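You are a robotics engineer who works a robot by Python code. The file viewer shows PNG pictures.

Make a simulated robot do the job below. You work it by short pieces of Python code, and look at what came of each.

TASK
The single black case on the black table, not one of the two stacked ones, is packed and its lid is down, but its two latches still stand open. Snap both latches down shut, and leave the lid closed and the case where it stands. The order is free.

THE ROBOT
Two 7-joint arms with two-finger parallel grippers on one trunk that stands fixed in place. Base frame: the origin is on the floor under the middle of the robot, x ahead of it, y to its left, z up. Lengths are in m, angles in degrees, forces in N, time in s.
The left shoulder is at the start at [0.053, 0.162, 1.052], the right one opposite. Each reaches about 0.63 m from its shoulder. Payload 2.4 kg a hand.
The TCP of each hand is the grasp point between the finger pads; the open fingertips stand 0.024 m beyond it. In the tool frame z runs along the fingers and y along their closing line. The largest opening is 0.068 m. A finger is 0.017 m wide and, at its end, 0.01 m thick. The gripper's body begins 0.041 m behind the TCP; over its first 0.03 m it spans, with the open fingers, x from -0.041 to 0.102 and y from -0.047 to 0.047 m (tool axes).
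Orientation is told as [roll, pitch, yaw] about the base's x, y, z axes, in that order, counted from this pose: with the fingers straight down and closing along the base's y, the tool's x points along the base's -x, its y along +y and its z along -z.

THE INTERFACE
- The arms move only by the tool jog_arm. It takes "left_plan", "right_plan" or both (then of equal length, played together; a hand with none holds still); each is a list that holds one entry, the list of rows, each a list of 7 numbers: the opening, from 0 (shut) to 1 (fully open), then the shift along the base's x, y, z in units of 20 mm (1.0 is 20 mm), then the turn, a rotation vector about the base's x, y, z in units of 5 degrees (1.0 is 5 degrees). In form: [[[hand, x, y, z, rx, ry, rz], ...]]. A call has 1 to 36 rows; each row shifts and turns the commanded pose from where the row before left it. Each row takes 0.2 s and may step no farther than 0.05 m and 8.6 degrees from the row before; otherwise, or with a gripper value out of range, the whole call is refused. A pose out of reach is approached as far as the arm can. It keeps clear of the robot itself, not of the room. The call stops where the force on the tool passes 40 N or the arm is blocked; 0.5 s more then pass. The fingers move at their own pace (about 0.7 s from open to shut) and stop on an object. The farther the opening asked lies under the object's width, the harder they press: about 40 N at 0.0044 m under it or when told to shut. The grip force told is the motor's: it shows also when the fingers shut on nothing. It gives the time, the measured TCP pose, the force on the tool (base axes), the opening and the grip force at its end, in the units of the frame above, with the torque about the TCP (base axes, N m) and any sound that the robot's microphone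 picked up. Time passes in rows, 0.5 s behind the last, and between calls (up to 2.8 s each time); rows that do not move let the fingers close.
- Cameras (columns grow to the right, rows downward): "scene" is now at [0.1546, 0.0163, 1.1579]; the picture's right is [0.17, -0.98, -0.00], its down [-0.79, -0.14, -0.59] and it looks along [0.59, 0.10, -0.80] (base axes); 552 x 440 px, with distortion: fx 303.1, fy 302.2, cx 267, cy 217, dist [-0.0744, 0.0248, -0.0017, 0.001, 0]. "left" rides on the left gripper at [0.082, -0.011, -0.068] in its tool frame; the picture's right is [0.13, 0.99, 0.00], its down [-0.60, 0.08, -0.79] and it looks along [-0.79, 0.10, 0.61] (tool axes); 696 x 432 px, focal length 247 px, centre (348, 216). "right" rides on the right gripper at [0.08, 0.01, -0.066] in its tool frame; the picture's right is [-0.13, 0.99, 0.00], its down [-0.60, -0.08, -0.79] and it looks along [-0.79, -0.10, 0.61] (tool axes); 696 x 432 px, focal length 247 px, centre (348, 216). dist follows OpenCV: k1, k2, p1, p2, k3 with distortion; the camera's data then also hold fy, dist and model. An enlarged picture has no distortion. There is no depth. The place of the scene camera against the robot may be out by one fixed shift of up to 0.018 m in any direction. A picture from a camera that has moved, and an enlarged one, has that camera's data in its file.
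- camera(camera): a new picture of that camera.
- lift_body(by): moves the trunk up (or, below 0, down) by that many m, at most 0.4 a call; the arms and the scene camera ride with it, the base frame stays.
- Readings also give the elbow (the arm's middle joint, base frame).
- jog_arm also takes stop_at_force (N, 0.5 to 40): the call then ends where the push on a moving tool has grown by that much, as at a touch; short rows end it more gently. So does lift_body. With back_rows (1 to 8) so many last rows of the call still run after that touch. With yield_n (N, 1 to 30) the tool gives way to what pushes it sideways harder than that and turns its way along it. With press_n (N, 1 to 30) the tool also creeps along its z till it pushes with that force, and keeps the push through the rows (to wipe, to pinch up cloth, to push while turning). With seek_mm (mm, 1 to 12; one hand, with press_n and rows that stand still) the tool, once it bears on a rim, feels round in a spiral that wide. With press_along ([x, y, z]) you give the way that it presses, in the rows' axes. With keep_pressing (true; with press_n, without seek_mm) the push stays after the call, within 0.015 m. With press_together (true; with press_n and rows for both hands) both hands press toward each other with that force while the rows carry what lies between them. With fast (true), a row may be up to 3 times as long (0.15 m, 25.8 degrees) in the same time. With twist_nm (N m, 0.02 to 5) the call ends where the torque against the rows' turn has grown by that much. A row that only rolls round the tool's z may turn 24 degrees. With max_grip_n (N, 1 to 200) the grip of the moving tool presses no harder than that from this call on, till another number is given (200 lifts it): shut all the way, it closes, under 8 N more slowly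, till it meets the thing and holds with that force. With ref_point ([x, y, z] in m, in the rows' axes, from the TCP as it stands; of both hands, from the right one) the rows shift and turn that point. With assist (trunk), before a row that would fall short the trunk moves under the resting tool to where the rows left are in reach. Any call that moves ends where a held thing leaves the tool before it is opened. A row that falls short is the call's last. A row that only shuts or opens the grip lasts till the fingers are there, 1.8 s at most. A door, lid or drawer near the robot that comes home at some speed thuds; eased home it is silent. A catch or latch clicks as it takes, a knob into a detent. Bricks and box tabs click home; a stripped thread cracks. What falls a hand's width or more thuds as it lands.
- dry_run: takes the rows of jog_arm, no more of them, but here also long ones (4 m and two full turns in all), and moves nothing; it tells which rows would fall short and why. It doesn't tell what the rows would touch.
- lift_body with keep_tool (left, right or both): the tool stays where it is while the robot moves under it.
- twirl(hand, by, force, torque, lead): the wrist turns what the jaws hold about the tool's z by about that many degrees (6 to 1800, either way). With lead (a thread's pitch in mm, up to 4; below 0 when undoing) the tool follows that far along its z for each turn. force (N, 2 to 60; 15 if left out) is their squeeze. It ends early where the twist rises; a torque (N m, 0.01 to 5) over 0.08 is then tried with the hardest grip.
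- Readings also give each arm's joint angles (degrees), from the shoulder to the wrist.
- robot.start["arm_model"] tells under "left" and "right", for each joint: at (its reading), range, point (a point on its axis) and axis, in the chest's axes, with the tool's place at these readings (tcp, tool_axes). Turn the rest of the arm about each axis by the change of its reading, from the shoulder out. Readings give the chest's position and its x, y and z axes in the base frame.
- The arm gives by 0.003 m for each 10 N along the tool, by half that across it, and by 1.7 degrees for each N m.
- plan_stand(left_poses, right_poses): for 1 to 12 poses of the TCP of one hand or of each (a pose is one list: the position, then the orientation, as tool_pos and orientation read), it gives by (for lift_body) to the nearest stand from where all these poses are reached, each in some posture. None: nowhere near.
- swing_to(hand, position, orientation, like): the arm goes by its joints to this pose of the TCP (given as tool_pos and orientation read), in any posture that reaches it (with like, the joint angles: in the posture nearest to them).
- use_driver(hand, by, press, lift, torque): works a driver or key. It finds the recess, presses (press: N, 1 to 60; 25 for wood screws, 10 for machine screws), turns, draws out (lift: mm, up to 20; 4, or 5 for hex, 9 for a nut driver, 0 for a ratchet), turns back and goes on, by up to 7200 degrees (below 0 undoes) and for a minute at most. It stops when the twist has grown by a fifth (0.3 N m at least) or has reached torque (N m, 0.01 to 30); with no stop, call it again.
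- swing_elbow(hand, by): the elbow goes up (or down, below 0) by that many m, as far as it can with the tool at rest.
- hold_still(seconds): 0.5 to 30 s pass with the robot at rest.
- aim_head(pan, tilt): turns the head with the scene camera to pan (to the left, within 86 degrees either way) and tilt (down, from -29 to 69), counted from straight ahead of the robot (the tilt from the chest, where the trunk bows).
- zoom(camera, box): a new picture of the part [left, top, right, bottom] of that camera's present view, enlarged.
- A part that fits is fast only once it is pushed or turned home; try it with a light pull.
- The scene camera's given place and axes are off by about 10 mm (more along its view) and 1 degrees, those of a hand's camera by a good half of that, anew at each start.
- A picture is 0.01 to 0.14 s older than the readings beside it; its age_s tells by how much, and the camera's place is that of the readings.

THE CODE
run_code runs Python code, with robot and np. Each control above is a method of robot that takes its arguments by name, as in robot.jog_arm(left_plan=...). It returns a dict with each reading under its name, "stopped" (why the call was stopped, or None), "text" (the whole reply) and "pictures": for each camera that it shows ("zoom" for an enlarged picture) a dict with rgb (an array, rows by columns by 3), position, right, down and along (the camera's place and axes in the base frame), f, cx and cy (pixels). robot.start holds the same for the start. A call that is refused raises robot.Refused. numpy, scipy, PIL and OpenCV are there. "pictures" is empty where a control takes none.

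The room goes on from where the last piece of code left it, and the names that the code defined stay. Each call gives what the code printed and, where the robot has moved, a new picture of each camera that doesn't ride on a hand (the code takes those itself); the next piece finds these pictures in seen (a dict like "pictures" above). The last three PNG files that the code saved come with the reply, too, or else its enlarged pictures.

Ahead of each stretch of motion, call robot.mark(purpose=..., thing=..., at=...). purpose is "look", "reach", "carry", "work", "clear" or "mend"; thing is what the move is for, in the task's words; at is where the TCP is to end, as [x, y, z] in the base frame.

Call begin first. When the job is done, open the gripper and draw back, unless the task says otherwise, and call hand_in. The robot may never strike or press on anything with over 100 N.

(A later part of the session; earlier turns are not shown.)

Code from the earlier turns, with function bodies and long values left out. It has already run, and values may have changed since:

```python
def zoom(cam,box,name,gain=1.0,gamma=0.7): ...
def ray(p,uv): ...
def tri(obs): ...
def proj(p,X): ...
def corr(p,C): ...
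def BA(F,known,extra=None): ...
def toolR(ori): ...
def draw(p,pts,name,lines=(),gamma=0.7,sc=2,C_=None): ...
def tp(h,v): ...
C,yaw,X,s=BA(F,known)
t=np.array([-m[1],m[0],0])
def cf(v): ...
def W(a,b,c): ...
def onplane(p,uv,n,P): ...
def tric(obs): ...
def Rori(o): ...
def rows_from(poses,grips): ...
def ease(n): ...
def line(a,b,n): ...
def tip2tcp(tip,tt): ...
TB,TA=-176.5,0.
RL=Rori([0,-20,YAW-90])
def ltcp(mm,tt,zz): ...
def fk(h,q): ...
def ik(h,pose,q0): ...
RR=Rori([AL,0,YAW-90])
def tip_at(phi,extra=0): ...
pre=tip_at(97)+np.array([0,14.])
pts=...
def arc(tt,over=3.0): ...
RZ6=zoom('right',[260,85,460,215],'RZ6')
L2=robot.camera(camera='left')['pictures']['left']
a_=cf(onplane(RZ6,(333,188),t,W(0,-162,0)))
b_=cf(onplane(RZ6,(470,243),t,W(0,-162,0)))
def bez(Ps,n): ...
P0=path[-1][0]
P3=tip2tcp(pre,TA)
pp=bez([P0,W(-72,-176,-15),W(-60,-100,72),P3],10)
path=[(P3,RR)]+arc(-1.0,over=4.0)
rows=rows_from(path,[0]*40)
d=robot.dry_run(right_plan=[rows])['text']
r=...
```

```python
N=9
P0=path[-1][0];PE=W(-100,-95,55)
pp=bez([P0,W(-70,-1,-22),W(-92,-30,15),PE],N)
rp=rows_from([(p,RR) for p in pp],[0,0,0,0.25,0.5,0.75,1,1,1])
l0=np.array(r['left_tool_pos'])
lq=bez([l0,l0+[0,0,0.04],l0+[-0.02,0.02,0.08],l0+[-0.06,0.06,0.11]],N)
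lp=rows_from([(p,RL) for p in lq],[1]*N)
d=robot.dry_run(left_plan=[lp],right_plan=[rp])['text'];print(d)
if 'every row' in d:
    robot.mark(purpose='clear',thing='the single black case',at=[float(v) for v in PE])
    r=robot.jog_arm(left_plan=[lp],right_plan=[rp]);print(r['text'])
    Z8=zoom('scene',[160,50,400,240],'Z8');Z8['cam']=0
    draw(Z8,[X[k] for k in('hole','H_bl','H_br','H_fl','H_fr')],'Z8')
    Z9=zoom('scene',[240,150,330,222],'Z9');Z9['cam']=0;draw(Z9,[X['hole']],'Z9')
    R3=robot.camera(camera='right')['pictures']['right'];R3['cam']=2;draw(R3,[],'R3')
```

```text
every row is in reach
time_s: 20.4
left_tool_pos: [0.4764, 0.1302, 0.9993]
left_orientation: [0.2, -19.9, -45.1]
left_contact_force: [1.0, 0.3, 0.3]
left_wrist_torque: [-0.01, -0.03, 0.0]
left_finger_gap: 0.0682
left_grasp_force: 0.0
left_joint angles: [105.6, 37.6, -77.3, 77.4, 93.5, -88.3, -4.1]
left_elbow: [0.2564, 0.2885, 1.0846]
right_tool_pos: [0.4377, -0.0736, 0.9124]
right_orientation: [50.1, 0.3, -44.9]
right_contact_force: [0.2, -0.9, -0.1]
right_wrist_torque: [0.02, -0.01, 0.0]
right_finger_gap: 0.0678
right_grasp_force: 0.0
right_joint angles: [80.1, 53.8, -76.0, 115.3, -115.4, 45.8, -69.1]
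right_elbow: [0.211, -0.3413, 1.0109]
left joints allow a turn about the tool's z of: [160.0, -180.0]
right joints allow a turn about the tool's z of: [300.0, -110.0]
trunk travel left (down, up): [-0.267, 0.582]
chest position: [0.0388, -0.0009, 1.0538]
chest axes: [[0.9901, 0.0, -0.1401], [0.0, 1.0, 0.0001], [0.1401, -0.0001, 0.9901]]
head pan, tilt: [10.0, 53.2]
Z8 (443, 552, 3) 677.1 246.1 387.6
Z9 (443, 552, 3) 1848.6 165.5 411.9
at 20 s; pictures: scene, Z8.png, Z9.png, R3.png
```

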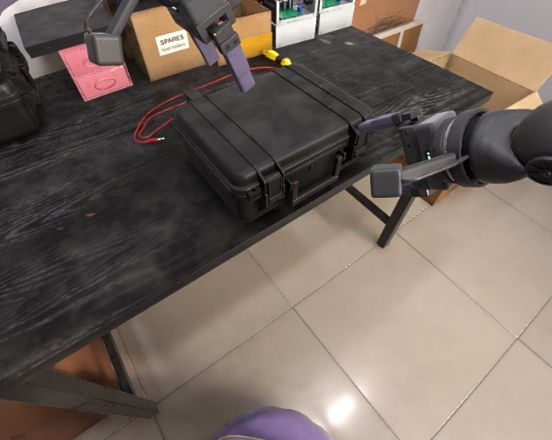

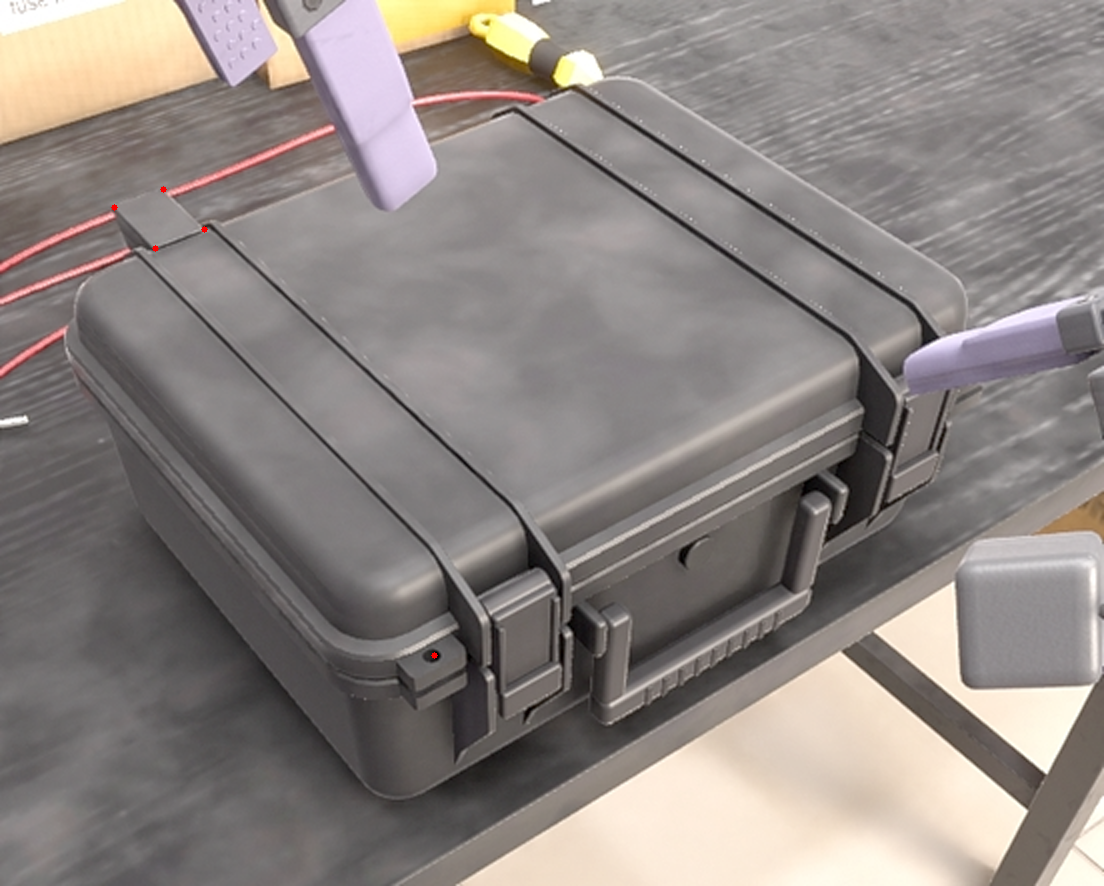

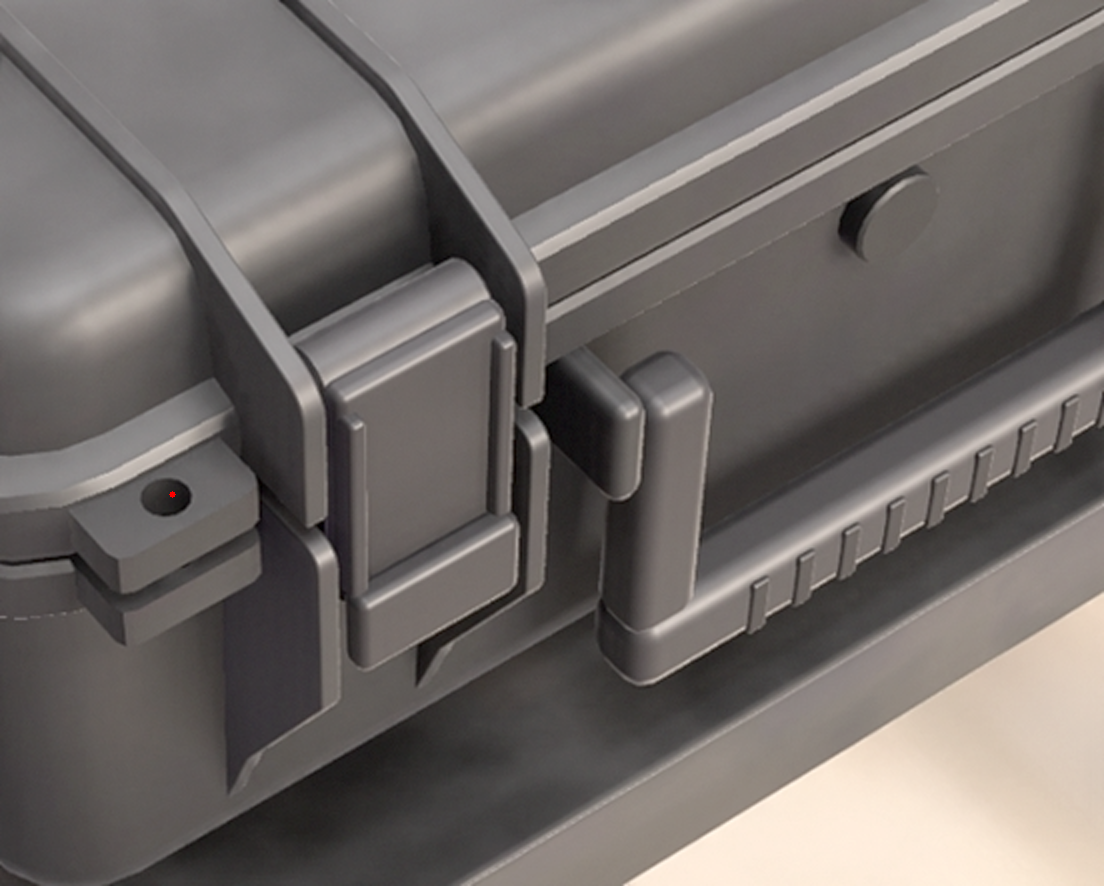

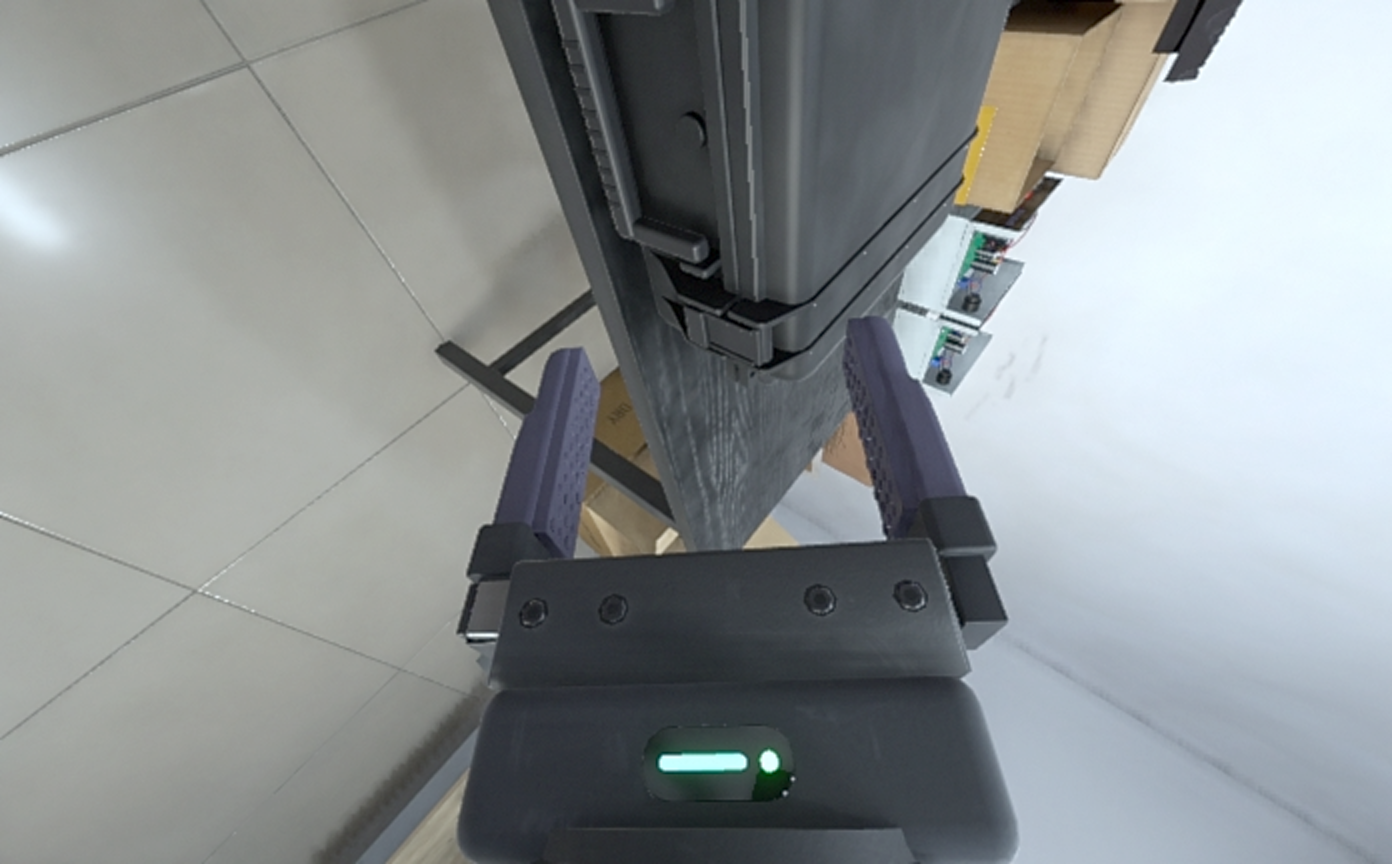

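Request:
hand_in()

```text
Handed in.
```

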